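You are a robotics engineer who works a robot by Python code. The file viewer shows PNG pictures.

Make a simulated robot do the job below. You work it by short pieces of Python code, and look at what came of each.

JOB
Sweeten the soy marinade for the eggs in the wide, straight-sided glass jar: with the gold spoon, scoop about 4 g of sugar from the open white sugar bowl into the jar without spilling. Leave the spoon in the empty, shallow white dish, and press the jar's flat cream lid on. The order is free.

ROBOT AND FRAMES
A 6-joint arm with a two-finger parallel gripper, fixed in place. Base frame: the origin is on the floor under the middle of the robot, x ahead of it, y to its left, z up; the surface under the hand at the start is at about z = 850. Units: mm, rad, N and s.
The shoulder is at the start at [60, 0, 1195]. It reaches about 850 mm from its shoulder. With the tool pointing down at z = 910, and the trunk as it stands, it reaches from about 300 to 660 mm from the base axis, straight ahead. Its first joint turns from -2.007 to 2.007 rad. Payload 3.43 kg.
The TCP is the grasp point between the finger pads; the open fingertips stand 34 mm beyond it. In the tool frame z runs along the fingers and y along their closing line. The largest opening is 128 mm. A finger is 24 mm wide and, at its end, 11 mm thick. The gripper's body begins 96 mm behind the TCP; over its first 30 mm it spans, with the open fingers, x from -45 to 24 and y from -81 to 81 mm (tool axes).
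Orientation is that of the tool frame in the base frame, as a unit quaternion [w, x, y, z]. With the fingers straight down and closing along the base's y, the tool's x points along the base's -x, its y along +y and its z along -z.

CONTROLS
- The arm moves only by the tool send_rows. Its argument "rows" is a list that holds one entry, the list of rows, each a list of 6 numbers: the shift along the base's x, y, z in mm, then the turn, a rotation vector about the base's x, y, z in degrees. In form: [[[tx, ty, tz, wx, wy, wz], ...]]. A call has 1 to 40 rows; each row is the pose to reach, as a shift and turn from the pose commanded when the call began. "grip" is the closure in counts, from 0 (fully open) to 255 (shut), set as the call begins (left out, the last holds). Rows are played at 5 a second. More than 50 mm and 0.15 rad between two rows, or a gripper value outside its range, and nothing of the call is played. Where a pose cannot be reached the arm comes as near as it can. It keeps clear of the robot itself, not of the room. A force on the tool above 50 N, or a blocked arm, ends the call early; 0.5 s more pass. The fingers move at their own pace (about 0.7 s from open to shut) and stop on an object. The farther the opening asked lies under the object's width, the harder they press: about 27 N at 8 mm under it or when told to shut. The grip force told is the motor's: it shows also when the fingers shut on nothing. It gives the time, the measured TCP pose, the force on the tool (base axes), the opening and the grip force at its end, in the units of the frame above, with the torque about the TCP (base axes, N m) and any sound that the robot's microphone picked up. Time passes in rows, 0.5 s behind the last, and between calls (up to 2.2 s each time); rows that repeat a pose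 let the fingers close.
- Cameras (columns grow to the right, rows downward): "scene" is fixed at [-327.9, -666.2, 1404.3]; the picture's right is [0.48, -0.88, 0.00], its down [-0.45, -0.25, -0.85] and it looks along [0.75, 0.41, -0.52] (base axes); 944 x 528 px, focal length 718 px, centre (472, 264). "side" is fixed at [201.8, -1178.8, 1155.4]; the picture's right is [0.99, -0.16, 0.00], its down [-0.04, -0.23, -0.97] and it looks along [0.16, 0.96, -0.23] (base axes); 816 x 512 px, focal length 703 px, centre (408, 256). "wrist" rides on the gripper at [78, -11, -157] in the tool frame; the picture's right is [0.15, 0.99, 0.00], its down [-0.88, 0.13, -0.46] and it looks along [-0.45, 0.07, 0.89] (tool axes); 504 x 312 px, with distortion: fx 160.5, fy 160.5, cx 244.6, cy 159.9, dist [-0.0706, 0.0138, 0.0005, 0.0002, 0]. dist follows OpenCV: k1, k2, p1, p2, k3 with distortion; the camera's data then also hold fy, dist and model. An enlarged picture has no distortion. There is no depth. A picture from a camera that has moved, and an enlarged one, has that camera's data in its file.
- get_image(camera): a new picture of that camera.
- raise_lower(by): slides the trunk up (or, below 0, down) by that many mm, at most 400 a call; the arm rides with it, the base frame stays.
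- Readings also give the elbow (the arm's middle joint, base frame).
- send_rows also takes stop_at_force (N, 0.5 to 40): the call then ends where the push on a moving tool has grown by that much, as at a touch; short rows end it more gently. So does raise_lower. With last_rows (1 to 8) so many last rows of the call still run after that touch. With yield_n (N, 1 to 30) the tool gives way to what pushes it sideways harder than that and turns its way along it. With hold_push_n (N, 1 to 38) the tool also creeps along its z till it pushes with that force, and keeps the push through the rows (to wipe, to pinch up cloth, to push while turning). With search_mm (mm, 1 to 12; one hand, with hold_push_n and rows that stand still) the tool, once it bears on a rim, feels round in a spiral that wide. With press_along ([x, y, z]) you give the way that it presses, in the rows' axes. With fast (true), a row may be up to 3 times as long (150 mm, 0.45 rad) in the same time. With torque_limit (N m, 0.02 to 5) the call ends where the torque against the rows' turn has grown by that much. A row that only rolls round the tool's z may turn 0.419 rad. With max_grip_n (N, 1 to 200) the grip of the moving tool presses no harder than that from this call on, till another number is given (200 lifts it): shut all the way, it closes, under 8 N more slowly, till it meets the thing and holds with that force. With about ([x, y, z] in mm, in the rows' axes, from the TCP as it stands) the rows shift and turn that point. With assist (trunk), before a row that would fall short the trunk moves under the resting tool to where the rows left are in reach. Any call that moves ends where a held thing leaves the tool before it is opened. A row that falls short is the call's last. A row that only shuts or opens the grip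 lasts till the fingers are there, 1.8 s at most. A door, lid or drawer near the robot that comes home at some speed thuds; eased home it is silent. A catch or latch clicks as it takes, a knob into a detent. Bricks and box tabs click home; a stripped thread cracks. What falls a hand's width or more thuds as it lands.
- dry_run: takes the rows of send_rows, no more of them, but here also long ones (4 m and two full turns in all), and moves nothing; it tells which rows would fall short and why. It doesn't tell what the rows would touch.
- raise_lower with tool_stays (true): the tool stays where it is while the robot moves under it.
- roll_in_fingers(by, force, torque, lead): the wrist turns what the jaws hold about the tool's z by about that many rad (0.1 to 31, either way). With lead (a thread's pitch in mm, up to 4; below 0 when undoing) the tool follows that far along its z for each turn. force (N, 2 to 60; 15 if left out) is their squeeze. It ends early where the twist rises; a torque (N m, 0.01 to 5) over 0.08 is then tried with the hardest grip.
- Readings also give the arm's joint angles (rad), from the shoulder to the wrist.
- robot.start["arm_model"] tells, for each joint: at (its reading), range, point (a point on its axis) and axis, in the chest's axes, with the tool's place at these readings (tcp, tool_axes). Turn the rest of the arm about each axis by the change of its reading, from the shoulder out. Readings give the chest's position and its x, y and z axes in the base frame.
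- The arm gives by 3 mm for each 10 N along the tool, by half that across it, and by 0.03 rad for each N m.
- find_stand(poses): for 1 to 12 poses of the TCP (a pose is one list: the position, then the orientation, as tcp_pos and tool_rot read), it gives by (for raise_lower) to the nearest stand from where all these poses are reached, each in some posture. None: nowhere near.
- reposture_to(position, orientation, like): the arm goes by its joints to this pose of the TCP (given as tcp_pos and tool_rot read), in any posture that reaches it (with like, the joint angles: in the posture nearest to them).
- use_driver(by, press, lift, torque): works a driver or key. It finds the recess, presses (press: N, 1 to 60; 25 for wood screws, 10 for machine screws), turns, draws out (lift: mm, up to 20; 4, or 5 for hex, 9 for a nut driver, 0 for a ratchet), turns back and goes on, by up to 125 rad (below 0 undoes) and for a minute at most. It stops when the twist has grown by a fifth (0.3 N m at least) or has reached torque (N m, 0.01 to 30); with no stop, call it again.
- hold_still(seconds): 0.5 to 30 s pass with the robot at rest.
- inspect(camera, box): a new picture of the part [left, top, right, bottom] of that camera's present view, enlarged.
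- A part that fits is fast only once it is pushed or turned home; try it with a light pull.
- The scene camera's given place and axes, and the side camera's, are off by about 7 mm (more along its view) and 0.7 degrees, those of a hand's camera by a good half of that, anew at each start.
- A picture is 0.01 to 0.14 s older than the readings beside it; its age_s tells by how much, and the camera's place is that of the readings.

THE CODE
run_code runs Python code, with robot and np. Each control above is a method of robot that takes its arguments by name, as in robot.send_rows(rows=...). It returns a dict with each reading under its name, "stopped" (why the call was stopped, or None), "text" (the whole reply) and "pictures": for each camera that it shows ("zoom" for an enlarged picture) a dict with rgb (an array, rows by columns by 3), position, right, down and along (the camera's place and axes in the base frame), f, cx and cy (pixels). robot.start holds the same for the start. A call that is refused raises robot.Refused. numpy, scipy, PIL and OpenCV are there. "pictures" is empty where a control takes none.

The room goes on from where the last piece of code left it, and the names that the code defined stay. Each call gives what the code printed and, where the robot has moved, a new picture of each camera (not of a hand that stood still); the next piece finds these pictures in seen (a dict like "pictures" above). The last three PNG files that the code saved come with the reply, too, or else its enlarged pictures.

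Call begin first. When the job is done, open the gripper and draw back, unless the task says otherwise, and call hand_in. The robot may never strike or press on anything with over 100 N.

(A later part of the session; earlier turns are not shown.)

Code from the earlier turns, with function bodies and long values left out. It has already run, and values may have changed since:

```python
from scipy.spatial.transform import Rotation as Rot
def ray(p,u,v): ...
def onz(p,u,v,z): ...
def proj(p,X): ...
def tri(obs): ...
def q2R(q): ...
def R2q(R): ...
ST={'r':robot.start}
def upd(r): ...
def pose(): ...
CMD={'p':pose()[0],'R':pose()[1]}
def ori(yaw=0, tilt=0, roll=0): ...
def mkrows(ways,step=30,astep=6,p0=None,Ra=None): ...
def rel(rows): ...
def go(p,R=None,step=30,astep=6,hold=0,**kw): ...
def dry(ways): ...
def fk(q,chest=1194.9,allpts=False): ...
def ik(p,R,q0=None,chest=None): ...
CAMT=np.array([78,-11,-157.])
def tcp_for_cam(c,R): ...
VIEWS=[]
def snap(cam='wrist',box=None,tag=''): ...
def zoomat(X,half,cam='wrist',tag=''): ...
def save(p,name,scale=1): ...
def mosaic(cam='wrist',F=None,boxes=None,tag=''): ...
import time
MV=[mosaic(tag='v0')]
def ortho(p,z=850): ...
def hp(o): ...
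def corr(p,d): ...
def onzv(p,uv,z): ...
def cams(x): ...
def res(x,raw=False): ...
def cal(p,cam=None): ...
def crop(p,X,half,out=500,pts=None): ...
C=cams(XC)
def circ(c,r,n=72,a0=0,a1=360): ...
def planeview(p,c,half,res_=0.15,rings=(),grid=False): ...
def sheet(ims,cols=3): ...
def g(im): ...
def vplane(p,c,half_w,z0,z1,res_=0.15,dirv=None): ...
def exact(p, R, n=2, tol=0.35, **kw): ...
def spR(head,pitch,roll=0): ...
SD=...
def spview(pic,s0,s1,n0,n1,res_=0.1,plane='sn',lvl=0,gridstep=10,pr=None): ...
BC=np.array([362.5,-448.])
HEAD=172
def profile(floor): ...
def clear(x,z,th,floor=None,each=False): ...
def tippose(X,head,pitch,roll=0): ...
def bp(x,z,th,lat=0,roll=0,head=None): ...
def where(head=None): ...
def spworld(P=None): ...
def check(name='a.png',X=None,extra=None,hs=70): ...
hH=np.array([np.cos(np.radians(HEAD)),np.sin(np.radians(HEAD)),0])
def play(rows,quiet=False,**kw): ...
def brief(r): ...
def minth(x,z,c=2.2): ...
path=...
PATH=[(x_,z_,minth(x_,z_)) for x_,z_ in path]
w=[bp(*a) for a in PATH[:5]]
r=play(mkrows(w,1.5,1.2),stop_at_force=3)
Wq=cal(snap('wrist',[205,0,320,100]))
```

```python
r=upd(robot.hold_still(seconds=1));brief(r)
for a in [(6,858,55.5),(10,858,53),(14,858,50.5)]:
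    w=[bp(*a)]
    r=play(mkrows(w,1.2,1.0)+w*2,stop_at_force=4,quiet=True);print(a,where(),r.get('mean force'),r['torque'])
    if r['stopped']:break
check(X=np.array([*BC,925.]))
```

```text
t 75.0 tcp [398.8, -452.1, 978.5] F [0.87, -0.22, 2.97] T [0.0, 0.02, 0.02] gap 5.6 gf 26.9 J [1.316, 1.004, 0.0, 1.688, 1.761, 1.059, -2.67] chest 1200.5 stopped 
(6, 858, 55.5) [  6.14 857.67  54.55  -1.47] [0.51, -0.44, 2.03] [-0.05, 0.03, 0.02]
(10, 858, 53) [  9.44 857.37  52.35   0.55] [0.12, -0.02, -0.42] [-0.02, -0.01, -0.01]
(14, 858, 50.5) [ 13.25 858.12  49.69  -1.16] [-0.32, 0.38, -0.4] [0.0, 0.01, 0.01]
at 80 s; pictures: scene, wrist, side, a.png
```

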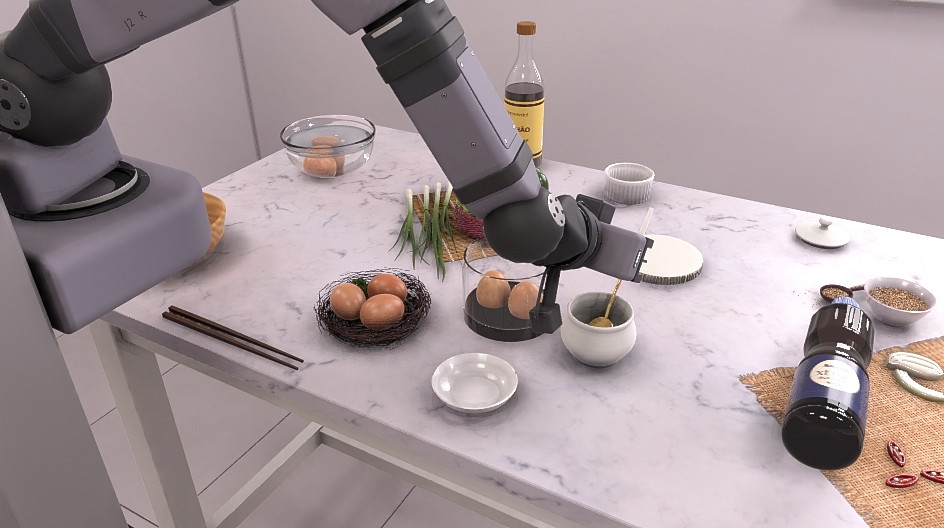

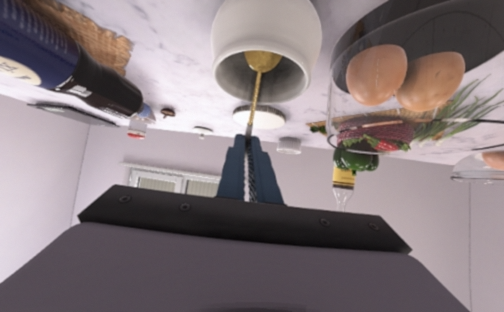

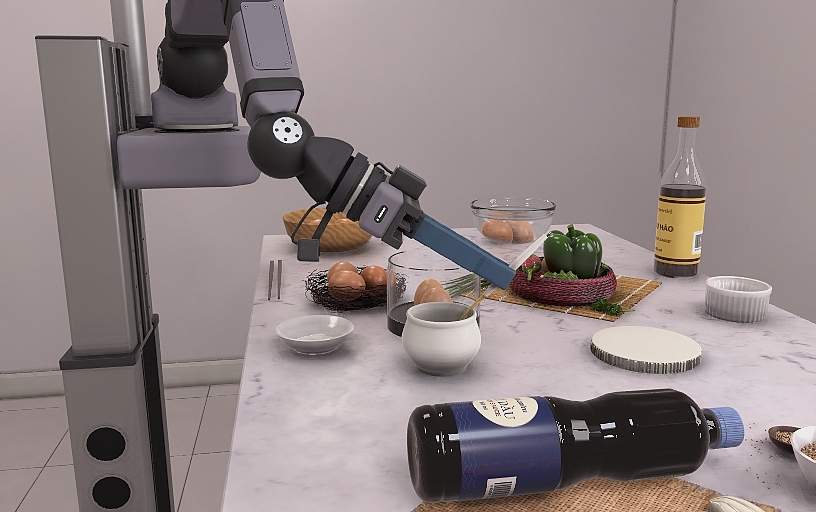

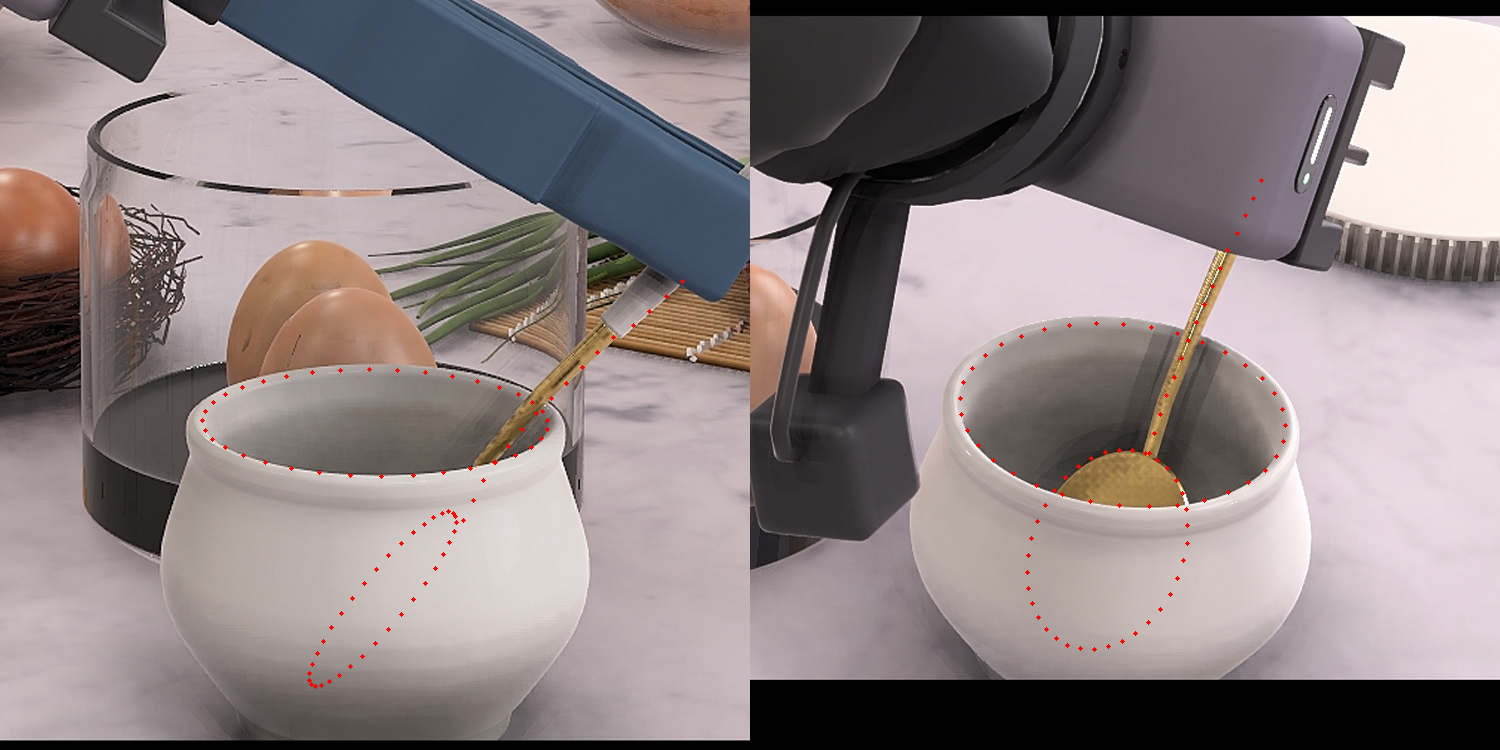

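```python
def seg(a,F=4,step=1.3,astep=1.0,dth=0.7):
    w=[bp(a[0],a[1],a[2]+dth,*a[3:])]
    r=play(mkrows(w,step,astep)+w*1,stop_at_force=F,quiet=True);print(np.round(a,1),where(),r.get('mean force',r['force']),r['torque']);return r
for a in [(18,857.8,48.3),(22,858.2,45.8)]+PATH[3:8]:
    r=seg(a)
    if r['stopped']:break
Wq=cal(snap('wrist',[205,0,320,100]));save(Wq,'b.png',2)
```

```text
[ 18.  857.8  48.3] [ 17.47 859.3   48.3    0.06] [0.3, 0.2, -0.3] [0.0, -0.02, -0.02]
[ 22.  858.2  45.8] [ 21.49 859.14  45.79   0.18] [0.3, 1.1, 0.0] [-0.02, -0.01, 0.0]
[ 26.  861.   42.5] [ 26.54 862.01  42.24  -0.48] [0.1, -0.4, -0.3] [0.02, 0.0, -0.02]
[ 30.  865.5  38.2] [ 29.73 865.96  38.19  -0.6 ] [0.5, -0.9, -0.2] [-0.01, -0.01, -0.01]
[ 33.5 870.5  34. ] [ 32.45 871.26  34.05   1.06] [0.0, -0.6, -0.4] [0.0, -0.02, -0.02]
[ 36.  876.   29.8] [ 35.66 876.83  29.92  -0.03] [0.4, 1.0, -0.3] [-0.01, 0.02, 0.0]
[ 37.5 882.   25.2] [ 38.14 882.01  25.06   0.95] [-0.1, 0.2, 0.0] [0.03, 0.01, 0.01]
at 91 s; pictures: scene, wrist, side, b.png
```

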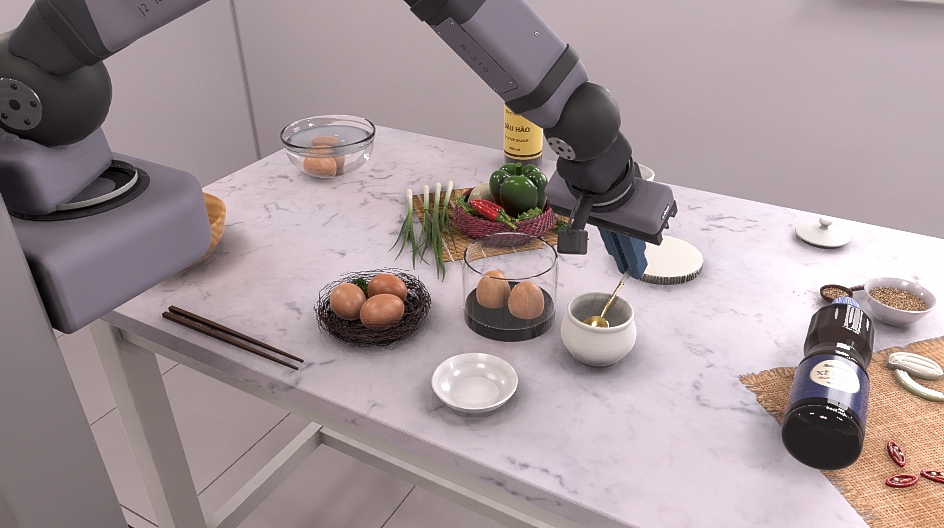

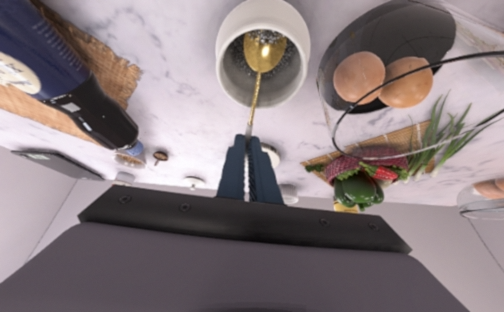

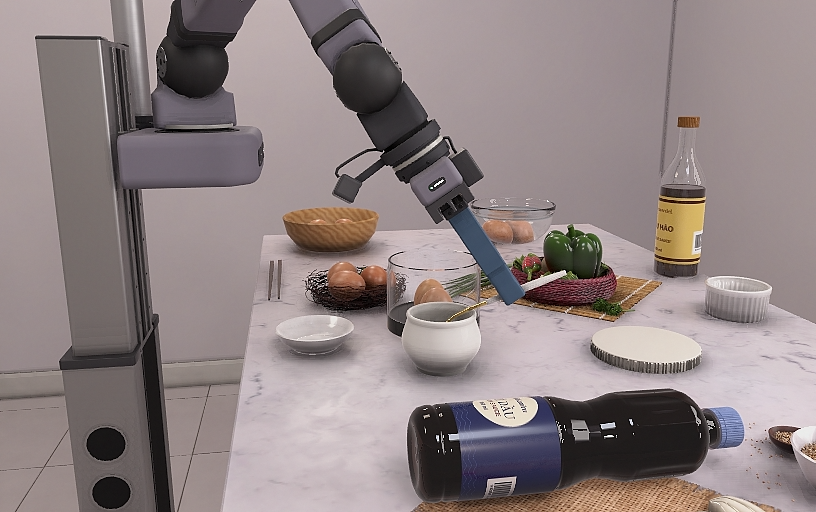

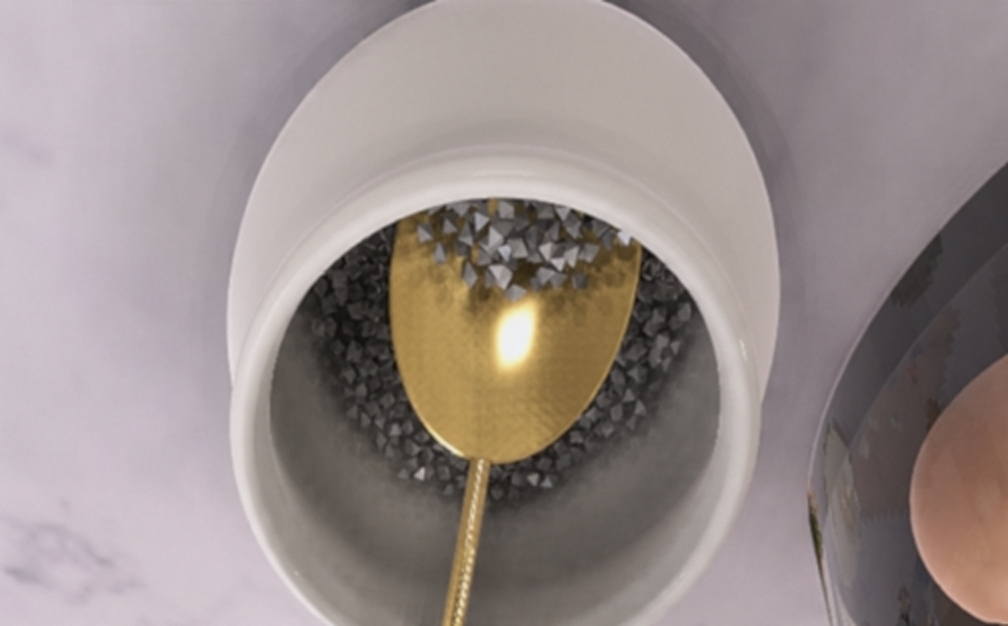

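```python
w=[bp(a[0],a[1],a[2]+.7) for a in PATH[8:]]+[bp(24,926,-2)]
r=play(mkrows(w,2,1.2)+w[-1:]*2,stop_at_force=4);print(where())
def look(name='a.png'):
    p,R=pose();c=p+(R*SD).apply([101,0,-27])
    Wq=cal(snap('wrist',[222,0,308,78]));A=cal(zoomat(c,68,'side'));B=cal(zoomat(c,78,'scene'))
    top=spview(Wq,72,130,-24,24,.07,'sl',-27.5,0)
    h=top.shape[0]
    sd_=crop(A,c,180,h//2*2);sc_=crop(B,c,150,h//2*2)
    sd_=sd_[h//4:h//4+h//2];sc_=sc_[h//4:h//4+h-h//2]
    save(np.hstack([top,np.vstack([sd_,sc_])]),name);return Wq,A,B
L1=look()
```

```text
t 96.9 tcp [463.5, -463.0, 947.6] F [0.18, 0.19, -0.16] T [0.0, -0.02, 0.0] gap 5.6 gf 26.9 J [0.885, 1.262, 0.0, 0.62, 0.08, 1.18, -0.773] chest 1200.5 stopped 
   err [ 0.87 -0.52 -1.25] [-0.04  0.68  0.07]
[ 23.33 926.22  -2.67   0.59]
at 97 s; pictures: scene, wrist, side, a.png
```

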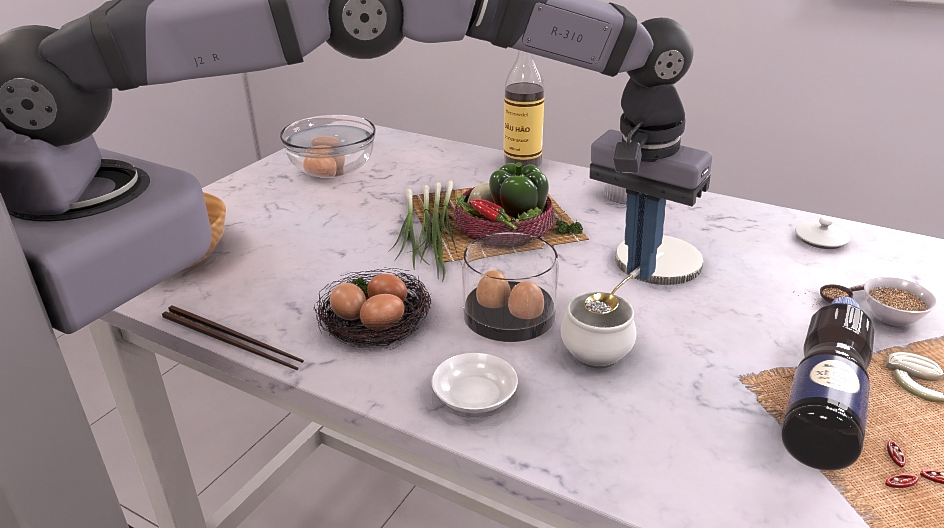

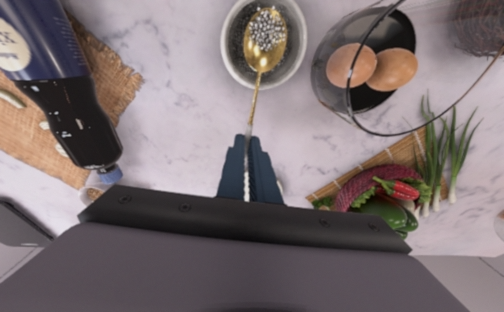

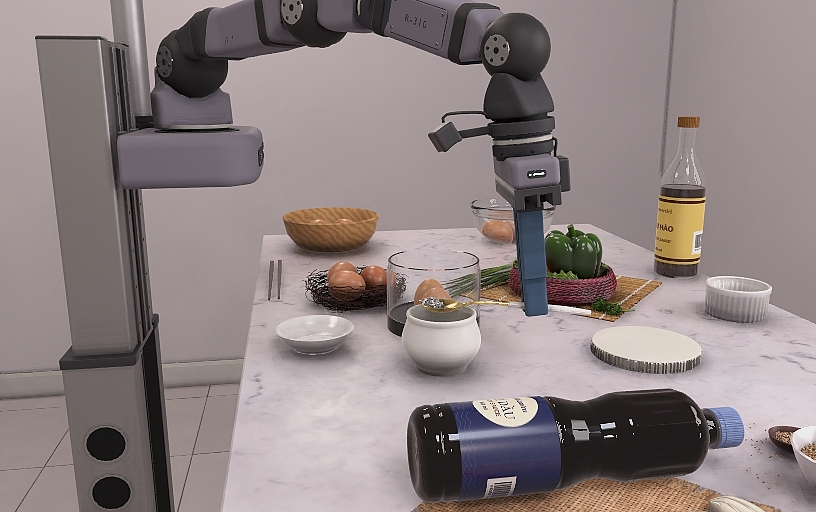

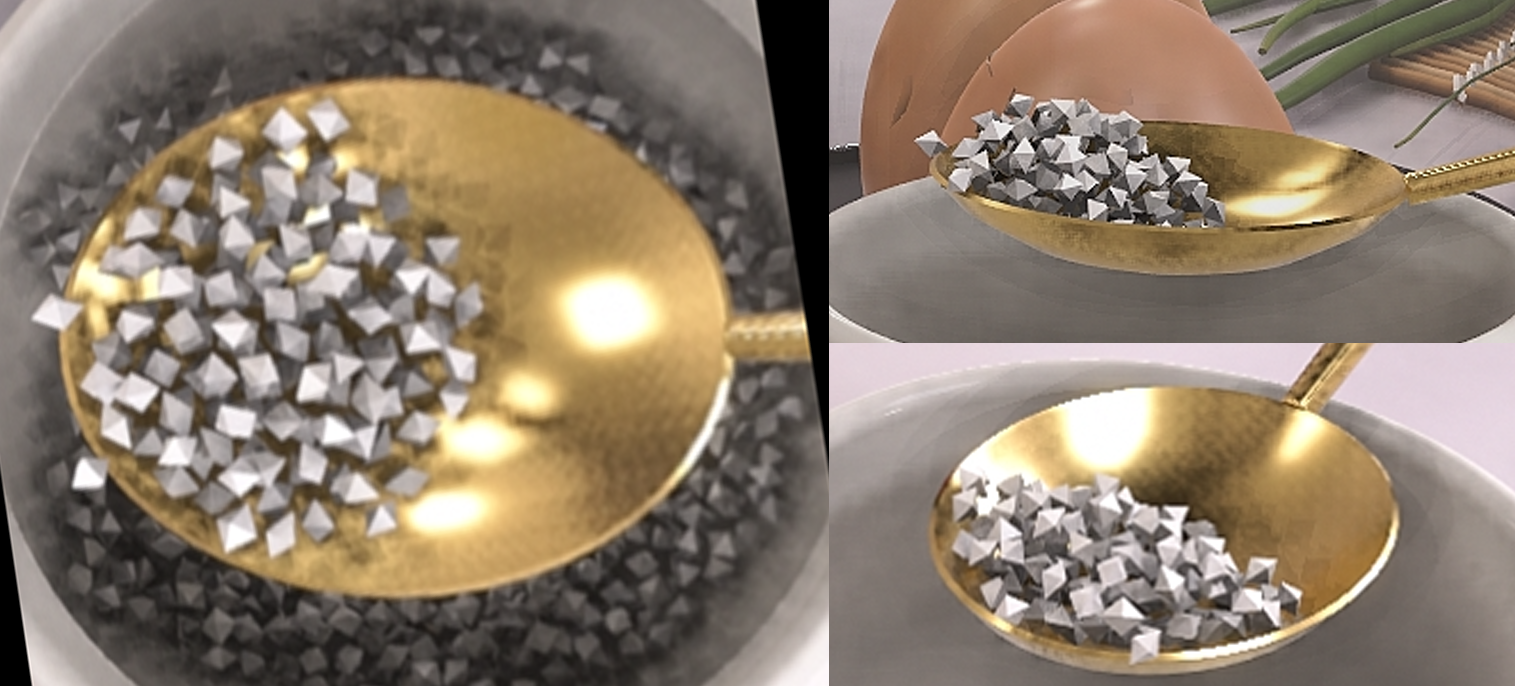

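```python
w=[bp(22,932,-2,head=185),bp(20,934,-3,head=203),bp(19,942,-16,head=203)]
for a in w: print(ik(*a))
dry(w)
r=play(mkrows(w,4,1.5)+w[-1:]*3);print(where(203))
L2=look()
```

```text
(array([ 0.87,  1.16,  0.  ,  0.8 ,  0.11,  1.11, -1.  ]), np.float64(9.270195076861414e-12))
(array([ 0.84,  1.07,  0.  ,  0.99,  0.11,  1.06, -1.29]), np.float64(1.398160123397387e-13))
(array([ 0.74,  1.22,  0.  ,  0.75, -0.12,  1.22, -1.1 ]), np.float64(2.911511726981287e-13))
every row is in reach
t 103.8 tcp [463.4, -405.5, 934.7] F [0.04, 0.17, 0.05] T [0.01, -0.05, 0.03] gap 5.6 gf 27.5 J [0.733, 1.227, 0.0, 0.738, -0.133, 1.232, -1.089] chest 1200.5 stopped 
   err [1.35 0.68 0.82] [-0.69  0.7   0.27]
[ 17.35 944.85 -16.92   0.45]
at 104 s; pictures: scene, wrist, side, a.png
```

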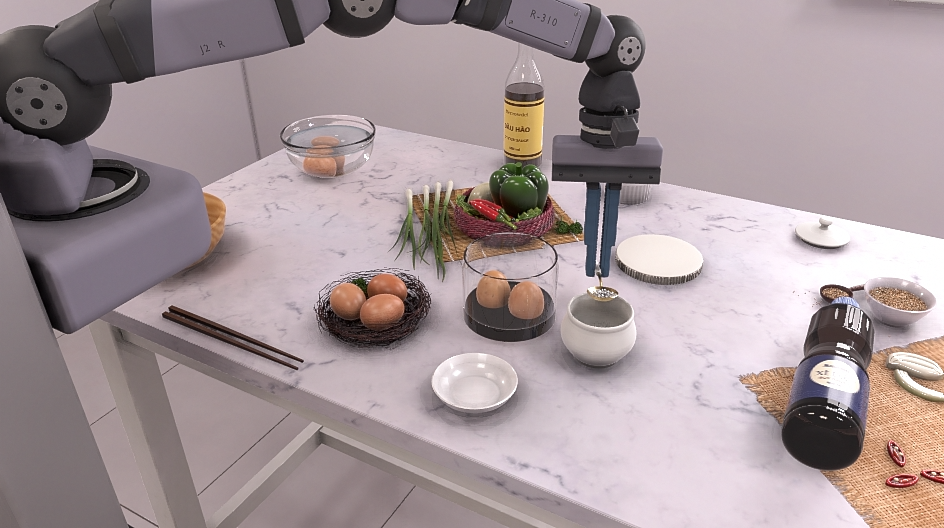

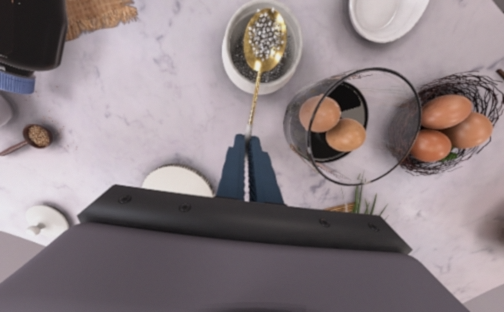

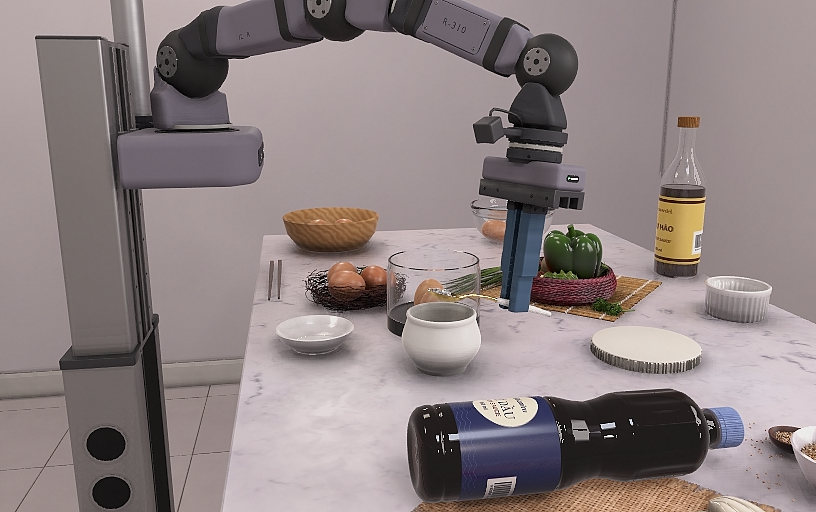

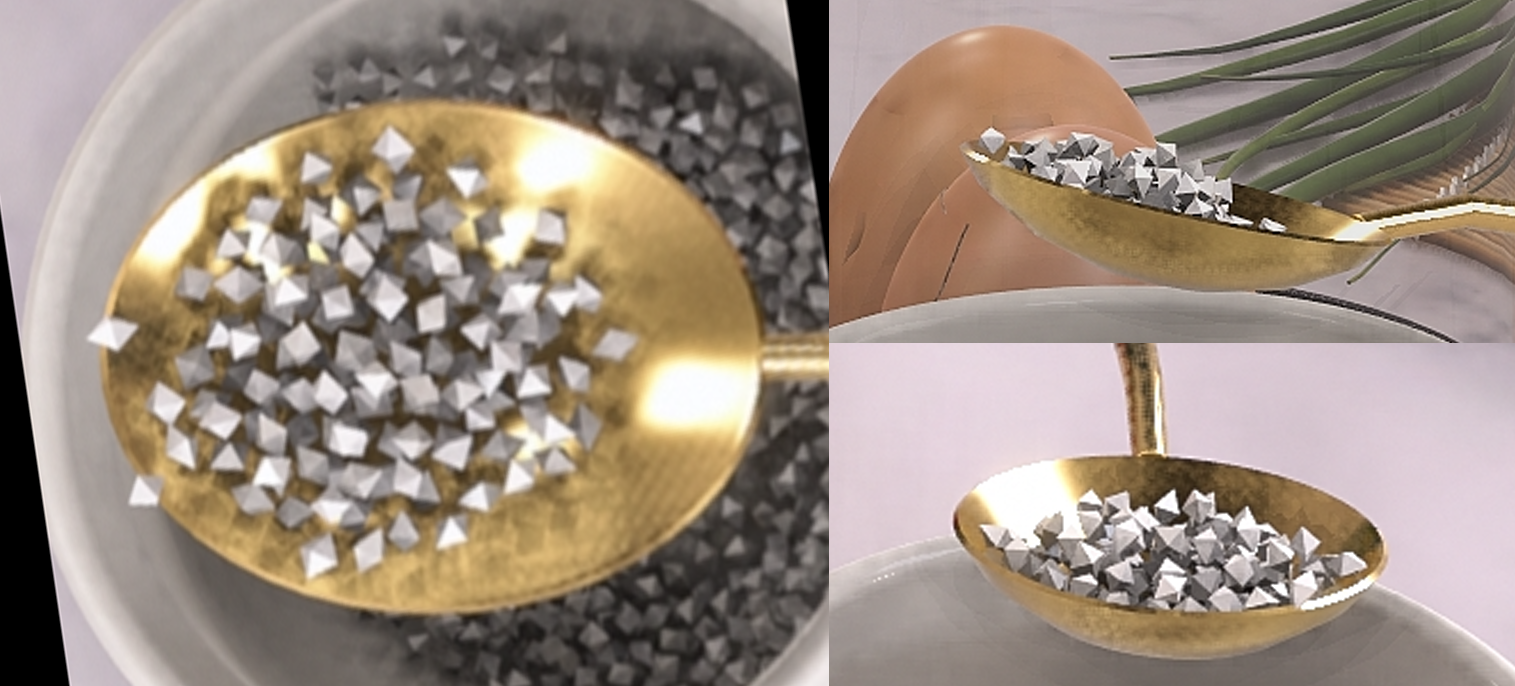

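```python
w=[bp(20,934,-3,head=203)]
r=play(mkrows(w,4,1.5)+w[-1:]*3);print(where(203))
for i in range(3):
    t0=time.time();r=upd(robot.hold_still(seconds=30));print(r['mean force'],r['torque'],r['time'],round(time.time()-t0,1))
print(r.keys())
```

```text
t 106.5 tcp [460.4, -407.1, 953.2] F [0.12, -0.14, -0.25] T [0.03, 0.03, -0.05] gap 5.6 gf 26.8 J [0.827, 1.066, 0.0, 0.979, 0.093, 1.065, -1.272] chest 1200.5 stopped 
   err [ 0.58  0.03 -1.46] [-0.57  0.85 -0.14]
[ 19.8  934.75  -4.01  -0.04]
[-0.01, 0.04, -0.38] [0.01, 0.01, -0.02] 136.5 37.9
[-0.05, -0.04, -0.41] [0.03, -0.02, 0.01] 166.5 35.7
[-0.02, 0.0, -0.35] [0.02, -0.01, -0.02] 196.5 27.6
dict_keys(['stopped', 'text', 'time', 'tcp_pos', 'tool_rot', 'force', 'mean force', 'torque', 'finger_gap', 'grasp_force', 'joint angles', 'elbow', 'trunk travel left (down, up)', 'chest position', 'chest axes', 'pictures'])
at 197 s; pictures: scene, wrist, side
```

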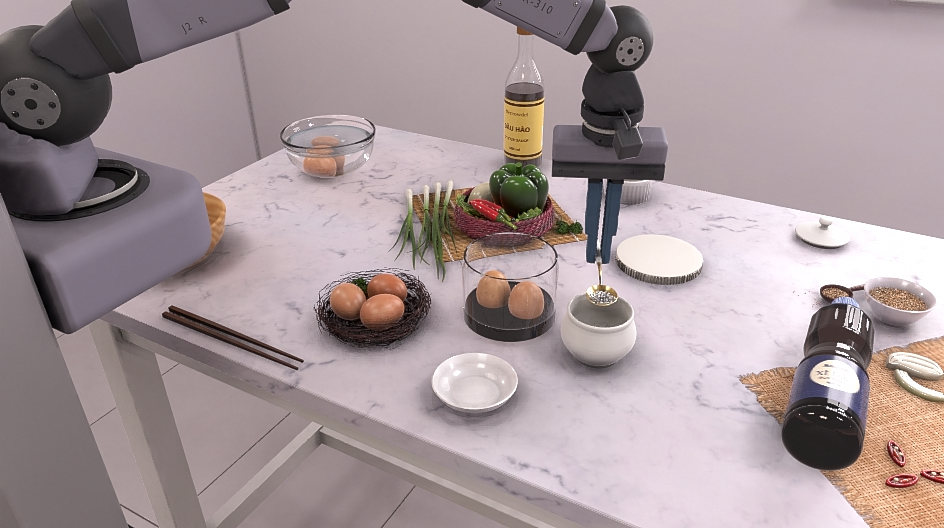

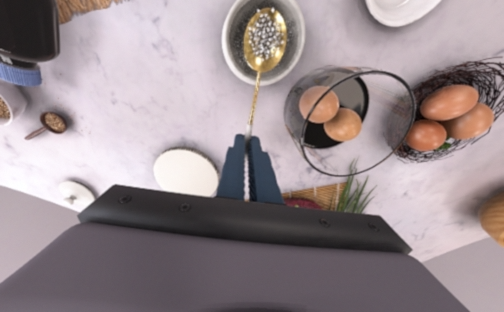

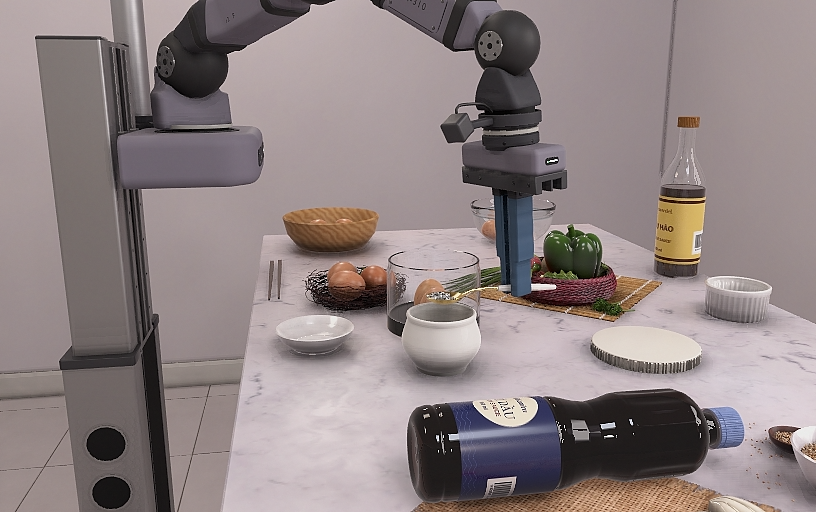

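```python
# fixed camera-in-tool pose from settled readings
def cam_in_tool(p): 
    A=np.array([p['right'],p['down'],p['along']],float).T
    return p['R'].inv().apply(np.array(p['position'])-p['tcp']),p['R'].inv()*Rot.from_matrix(A)
cs=[cam_in_tool(p) for p in VIEWS+MV if p['cam']=='wrist']
print(np.array([c[0] for c in cs]))
CT=np.median([c[0] for c in cs],0);CR=Rot.concatenate([c[1] for c in cs]).mean();print(CT)
def toolpose(praw):
    A=Rot.from_matrix(np.array([praw['right'],praw['down'],praw['along']],float).T);R=A*CR.inv()
    return np.array(praw['position'])-R.apply(CT),R
def look(name='a.png',res_=.05):
    raw=snap('wrist',[223,0,307,76]);pr=toolpose(raw);p,R=pr;c=p+(R*SD).apply([101,0,-27])
    Wq=cal(raw);A=cal(zoomat(c,68,'side'));B=cal(zoomat(c,78,'scene'))
    top=spview(Wq,75,128,-21,21,res_,'sl',-27.5,0,pr=pr)
    h=top.shape[0]
    sd_=crop(A,c,170,h//2*2);sc_=crop(B,c,140,h//2*2)
    sd_=sd_[h//4:h//4+h//2];sc_=sc_[h//4:h//4+h-h//2]
    save(np.hstack([top,np.vstack([sd_,sc_])]),name);return Wq,A,B,pr
L3=look()
```

```text
[[  77.89  -10.89 -156.08]
 [  77.89  -10.89 -156.08]
 [  78.71  -12.55 -157.51]
 [  78.98  -11.55 -157.35]
 [  78.04  -11.37 -158.31]
 [  77.36  -11.94 -156.52]
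 [  77.25  -11.17 -156.16]
 [  78.21  -11.39 -156.36]
 [  78.86  -11.35 -156.12]
 [  77.26  -12.85 -154.25]
 [  77.89  -10.89 -156.08]
 [  78.41  -10.92 -156.1 ]
 [  78.57  -12.18 -155.54]
 [  77.24  -11.69 -156.36]
 [  77.21  -12.43 -155.75]
 [  77.85  -12.9  -156.21]
 [  76.95  -12.19 -156.05]]
[  77.89  -11.55 -156.12]
at 197 s; pictures: a.png
```

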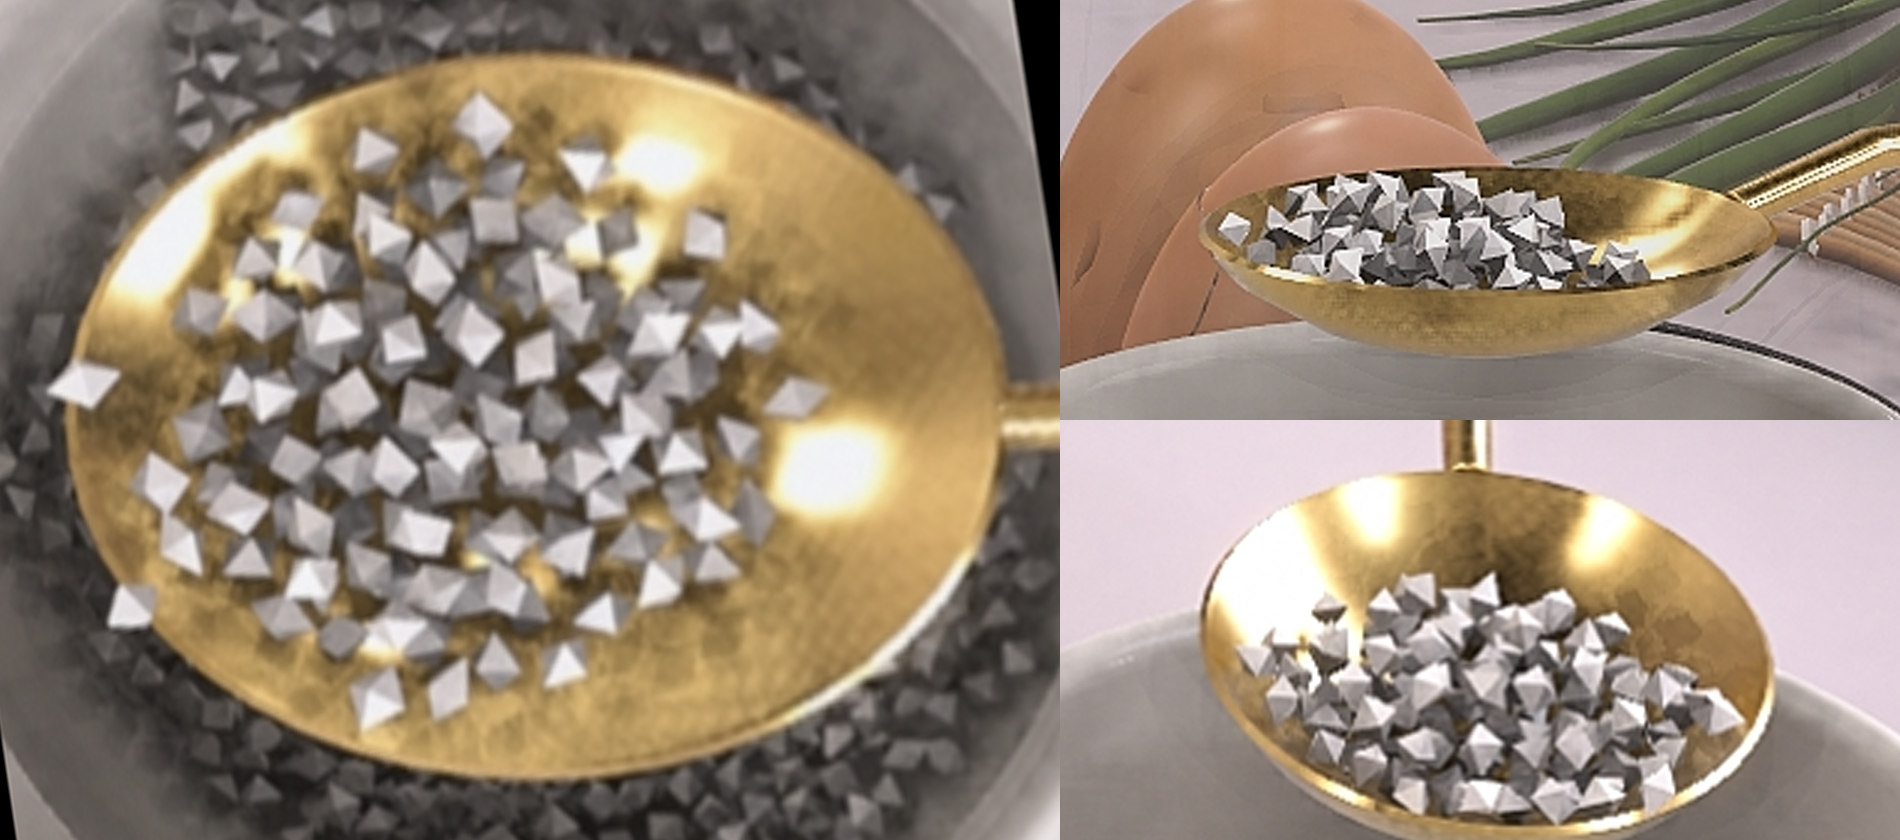

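```python
JC=np.array([380.2,-321.0])
save(np.hstack([vplane(C[7],JC,70,845,965,.2),vplane(C[8],JC,70,845,965,.2)]),'a.png')
for head in (172,160,150,140):
    q=None
    for th,z in [(0,980),(25,928),(50,918),(70,915),(85,915),(95,915)]:
        P,R=tippose([352,-320,z],head,th);q,e=ik(P,R,q);print(head,th,P,q,round(e,1),'cam',P+R.apply(CAMT),'wrist',P-251*R.apply([0,0,1]))
```

```text
172 0 [ 475.03 -337.7  1007.2 ] [ 0.72  0.76  0.    1.4   0.11  0.86 -0.65] 0.0 cam [ 372.89 -334.45 1150.07] wrist [ 436.15 -332.23 1255.11]
172 25 [ 452.12 -334.47 1005.18] [ 0.89  0.57  0.    1.91  1.12  0.44 -1.74] 0.0 cam [ 299.61 -324.15 1091.72] wrist [ 313.13 -314.94 1213.27]
172 50 [ 410.43 -328.62 1030.7 ] [ 1.14  0.57  0.    2.21  1.91  0.87 -2.75] 0.0 cam [ 235.85 -315.19 1044.71] wrist [ 197.38 -298.67 1159.98]
172 70 [ 368.73 -322.76 1041.11] [ 1.35  0.77  0.    2.26  1.88  1.33 -3.  ] 6.4 cam [ 199.85 -310.13  994.5 ] wrist [ 124.74 -288.46 1089.  ]
172 85 [ 335.84 -318.13 1041.2 ] [ 1.49  0.96  0.    2.13  1.73  1.59 -3.  ] 28.4 cam [ 184.6  -307.99  952.44] wrist [  87.89 -283.29 1023.69]
172 95 [ 314.38 -315.12 1036.46] [ 1.54  1.13  0.    2.    1.65  1.77 -3.  ] 40.8 cam [ 180.68 -307.44  922.79] wrist [  73.21 -281.22  975.73]
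160 0 [ 468.67 -362.89 1007.2 ] [ 0.75  0.78  0.    1.34  0.08  0.87 -0.45] 0.0 cam [ 369.43 -338.48 1150.07] wrist [ 431.77 -349.46 1255.11]
160 25 [ 446.92 -354.97 1005.18] [ 0.88  0.56  0.    1.93  1.18  0.31 -1.61] 0.0 cam [ 299.9  -313.17 1091.72] wrist [ 315.03 -306.97 1213.27]
160 50 [ 407.36 -340.58 1030.7 ] [ 1.07  0.53  0.    2.31  2.25  0.82 -2.87] 0.0 cam [ 239.39 -291.15 1044.71] wrist [ 205.19 -266.99 1159.98]
160 70 [ 367.79 -326.17 1041.11] [ 1.29  0.69  0.    2.38  2.13  1.29 -3.  ] 21.6 cam [ 205.23 -278.71  994.5 ] wrist [ 136.26 -241.9  1089.  ]
160 85 [ 336.58 -314.81 1041.2 ] [ 1.44  0.88  0.    2.29  1.94  1.56 -3.  ] 50.1 cam [ 190.76 -273.44  952.44] wrist [ 101.29 -229.18 1023.69]
160 95 [ 316.22 -307.4  1036.46] [ 1.51  1.06  0.    2.16  1.83  1.75 -3.  ] 67.7 cam [ 187.04 -272.09  922.79] wrist [  87.36 -224.11  975.73]
150 0 [ 459.45 -382.5  1007.2 ] [ 0.78  0.8   0.    1.31  0.05  0.88 -0.29] 0.0 cam [ 365.96 -341.22 1150.07] wrist [ 425.44 -362.86 1255.11]
150 25 [ 439.41 -370.93 1005.18] [ 0.86  0.55  0.    1.94  1.18  0.2  -1.46] 0.0 cam [ 301.87 -304.22 1091.72] wrist [ 317.85 -300.75 1213.27]
150 50 [ 402.95 -349.88 1030.7 ] [ 1.    0.51  0.    2.37  2.56  0.8  -2.97] 0.0 cam [ 246.11 -272.03 1044.71] wrist [ 216.62 -242.3  1159.98]
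150 70 [ 366.48 -328.82 1041.11] [ 1.19  0.64  0.    2.48  2.4   1.29 -3.  ] 31.6 cam [ 214.63 -253.85  994.5 ] wrist [ 153.1  -205.63 1089.  ]
150 85 [ 337.72 -312.21 1041.2 ] [ 1.31  0.81  0.    2.46  2.28  1.6  -3.  ] 64.3 cam [ 201.29 -246.15  952.44] wrist [ 120.87 -187.02 1023.69]
150 95 [ 318.95 -301.38 1036.46] [ 1.01  1.01  0.    2.53  2.79  2.01 -3.  ] 80.0 cam [ 197.87 -244.17  922.79] wrist [ 108.04 -179.61  975.73]
140 0 [ 446.96 -400.2  1007.2 ] [ 0.81  0.81  0.    1.3   0.02  0.88 -0.13] 0.0 cam [ 362.06 -343.32 1150.07] wrist [ 416.88 -374.97 1255.11]
140 25 [ 429.24 -385.33 1005.18] [ 0.85  0.55  0.    1.95  1.01  0.1  -1.13] 0.0 cam [ 305.37 -295.76 1091.72] wrist [ 321.72 -295.11 1213.27]
140 50 [ 396.99 -358.27 1030.7 ] [ 0.91  0.49  0.    2.4  -0.25 -0.79  0.07] 0.0 cam [ 256.05 -254.37 1044.71] wrist [ 232.17 -219.98 1159.98]
140 70 [ 364.73 -331.2  1041.11] [ 0.98  0.76  0.    2.57 -0.28 -1.56 -0.05] 1.3 cam [ 228.2 -231.   994.5] wrist [ 175.99 -172.83 1089.  ]
140 85 [ 339.28 -309.85 1041.2 ] [ 1.07  1.03  0.    2.54 -0.43 -2.01 -0.18] 8.3 cam [ 216.41 -221.1   952.44] wrist [ 147.48 -148.91 1023.69]
140 95 [ 322.69 -295.93 1036.46] [ 1.3   1.11  0.    2.48 -0.82 -2.01 -0.35] 39.5 cam [ 213.37 -218.56  922.79] wrist [ 136.12 -139.38  975.73]
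at 197 s; pictures: a.png
```

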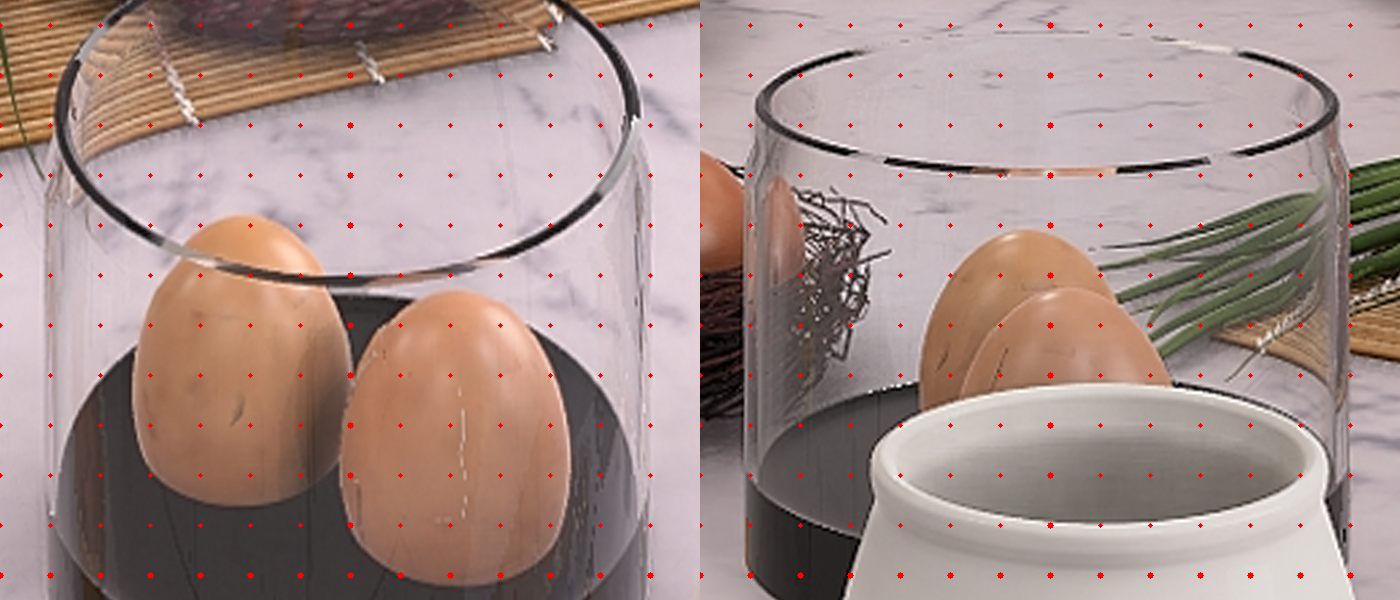

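```python
for head in (190,200,210):
    q=ST['r']['joint angles']
    for th,z in [(0,980),(25,928),(50,918),(70,915),(85,915),(95,915)]:
        P,R=tippose([350,-323,z],head,th);q,e=ik(P,R,q);print(head,th,P,q,round(e,1),'cam',P+R.apply(CAMT),'wrist',P-251*R.apply([0,0,1]))
```

```text
190 0 [ 472.48 -301.81 1007.2 ] [ 0.69  0.7   0.    1.49  0.16  0.85 -0.96] 0.0 cam [ 374.33 -330.28 1150.07] wrist [ 433.81 -308.63 1255.11]
190 25 [ 449.69 -305.83 1005.18] [ 0.92  0.6   0.    1.86  0.99  0.64 -1.9 ] 0.0 cam [ 301.46 -343.13 1091.72] wrist [ 311.47 -330.2  1213.27]
190 50 [ 408.23 -313.14 1030.7 ] [ 1.2   0.65  0.    2.02  1.47  1.01 -2.59] 0.0 cam [ 238.05 -354.32 1044.71] wrist [ 196.35 -350.5  1159.98]
190 70 [ 366.77 -320.45 1041.11] [ 1.4   0.86  0.    1.99  1.51  1.39 -2.84] 0.0 cam [ 202.24 -360.63  994.5 ] wrist [ 124.12 -363.23 1089.  ]
190 85 [ 334.05 -326.22 1041.2 ] [ 1.5   1.06  0.    1.88  1.49  1.66 -2.94] 0.0 cam [ 187.08 -363.3   952.44] wrist [  87.47 -369.7  1023.69]
190 95 [ 312.72 -329.98 1036.46] [ 1.54  1.22  0.    1.77  1.47  1.83 -2.98] 0.0 cam [ 183.19 -363.99  922.79] wrist [  72.87 -372.27  975.73]
200 0 [ 466.94 -280.86 1007.2 ] [ 0.67  0.67  0.    1.56  0.18  0.84 -1.14] 0.0 cam [ 375.23 -325.95 1150.07] wrist [ 430.04 -294.29 1255.11]
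200 25 [ 445.2  -288.78 1005.18] [ 0.93  0.61  0.    1.83  0.92  0.74 -1.99] 0.0 cam [ 305.69 -351.26 1091.72] wrist [ 313.3  -336.78 1213.27]
200 50 [ 405.64 -303.18 1030.7 ] [ 1.21  0.71  0.    1.9   1.29  1.1  -2.54] 0.0 cam [ 245.19 -373.28 1044.71] wrist [ 203.46 -376.76 1159.98]
200 70 [ 366.07 -317.58 1041.11] [ 1.39  0.92  0.    1.82  1.34  1.46 -2.74] 0.0 cam [ 211.02 -385.71  994.5 ] wrist [ 134.54 -401.85 1089.  ]
200 85 [ 334.85 -328.94 1041.2 ] [ 1.48  1.12  0.    1.68  1.35  1.72 -2.81] 0.0 cam [ 196.56 -390.98  952.44] wrist [  99.57 -414.58 1023.69]
200 95 [ 314.49 -336.35 1036.46] [ 1.51  1.28  0.    1.55  1.37  1.89 -2.83] 0.0 cam [ 192.84 -392.33  922.79] wrist [  85.64 -419.65  975.73]
210 0 [ 457.85 -261.2  1007.2 ] [ 0.66  0.63  0.    1.63  0.2   0.83 -1.31] 0.0 cam [ 375.36 -321.52 1150.07] wrist [ 423.84 -280.83 1255.11]
210 25 [ 437.81 -272.77 1005.18] [ 0.93  0.63  0.    1.8   0.85  0.84 -2.08] 0.0 cam [ 311.27 -358.52 1091.72] wrist [ 316.25 -342.95 1213.27]
210 50 [ 401.35 -293.82 1030.7 ] [ 1.2   0.76  0.    1.78  1.13  1.21 -2.51] 0.0 cam [ 255.51 -390.72 1044.71] wrist [ 215.02 -401.39 1159.98]
210 70 [ 364.88 -314.87 1041.11] [ 1.36  0.99  0.    1.64  1.2   1.56 -2.65] 0.0 cam [ 224.03 -408.9   994.5 ] wrist [ 151.5  -438.06 1089.  ]
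210 85 [ 336.12 -331.48 1041.2 ] [ 1.44  1.2   0.    1.46  1.25  1.81 -2.69] 0.0 cam [ 210.69 -416.59  952.44] wrist [ 119.27 -456.67 1023.69]
210 95 [ 317.35 -342.31 1036.46] [ 1.47  1.36  0.    1.31  1.3   1.98 -2.67] 0.0 cam [ 207.27 -418.57  922.79] wrist [ 106.44 -464.08  975.73]
at 197 s; pictures: none, as the robot has not moved
```

```python
HJ=192
def jp(z,th,X=(351,-323),roll=0): return tippose([X[0],X[1],z],HJ,th,roll)
w=[bp(20,938,-3,head=203)]
w2=[bp(20,978,-3,head=200),jp(980,-3)]
dry(w+w2+[jp(950,15),jp(930,28),jp(920,50),jp(916,70),jp(916,88)])
rows=mkrows(w,2,1)+mkrows(w2,6,1,p0=w[0][0],Ra=w[0][1]);print(len(rows))
r=play(rows+rows[-1:]*2)
L4=look()
```

```text
every row is in reach
29
t 202.8 tcp [475.9, -297.5, 1001.9] F [-0.31, 0.08, -0.23] T [-0.02, -0.04, 0.0] gap 5.6 gf 27.1 J [0.656, 0.742, 0.0, 1.435, 0.091, 0.908, -0.922] chest 1200.5 stopped 
   err [ 2.01 -0.21  1.24] [-0.12  0.57  0.19]
at 203 s; pictures: scene, wrist, side, a.png
```

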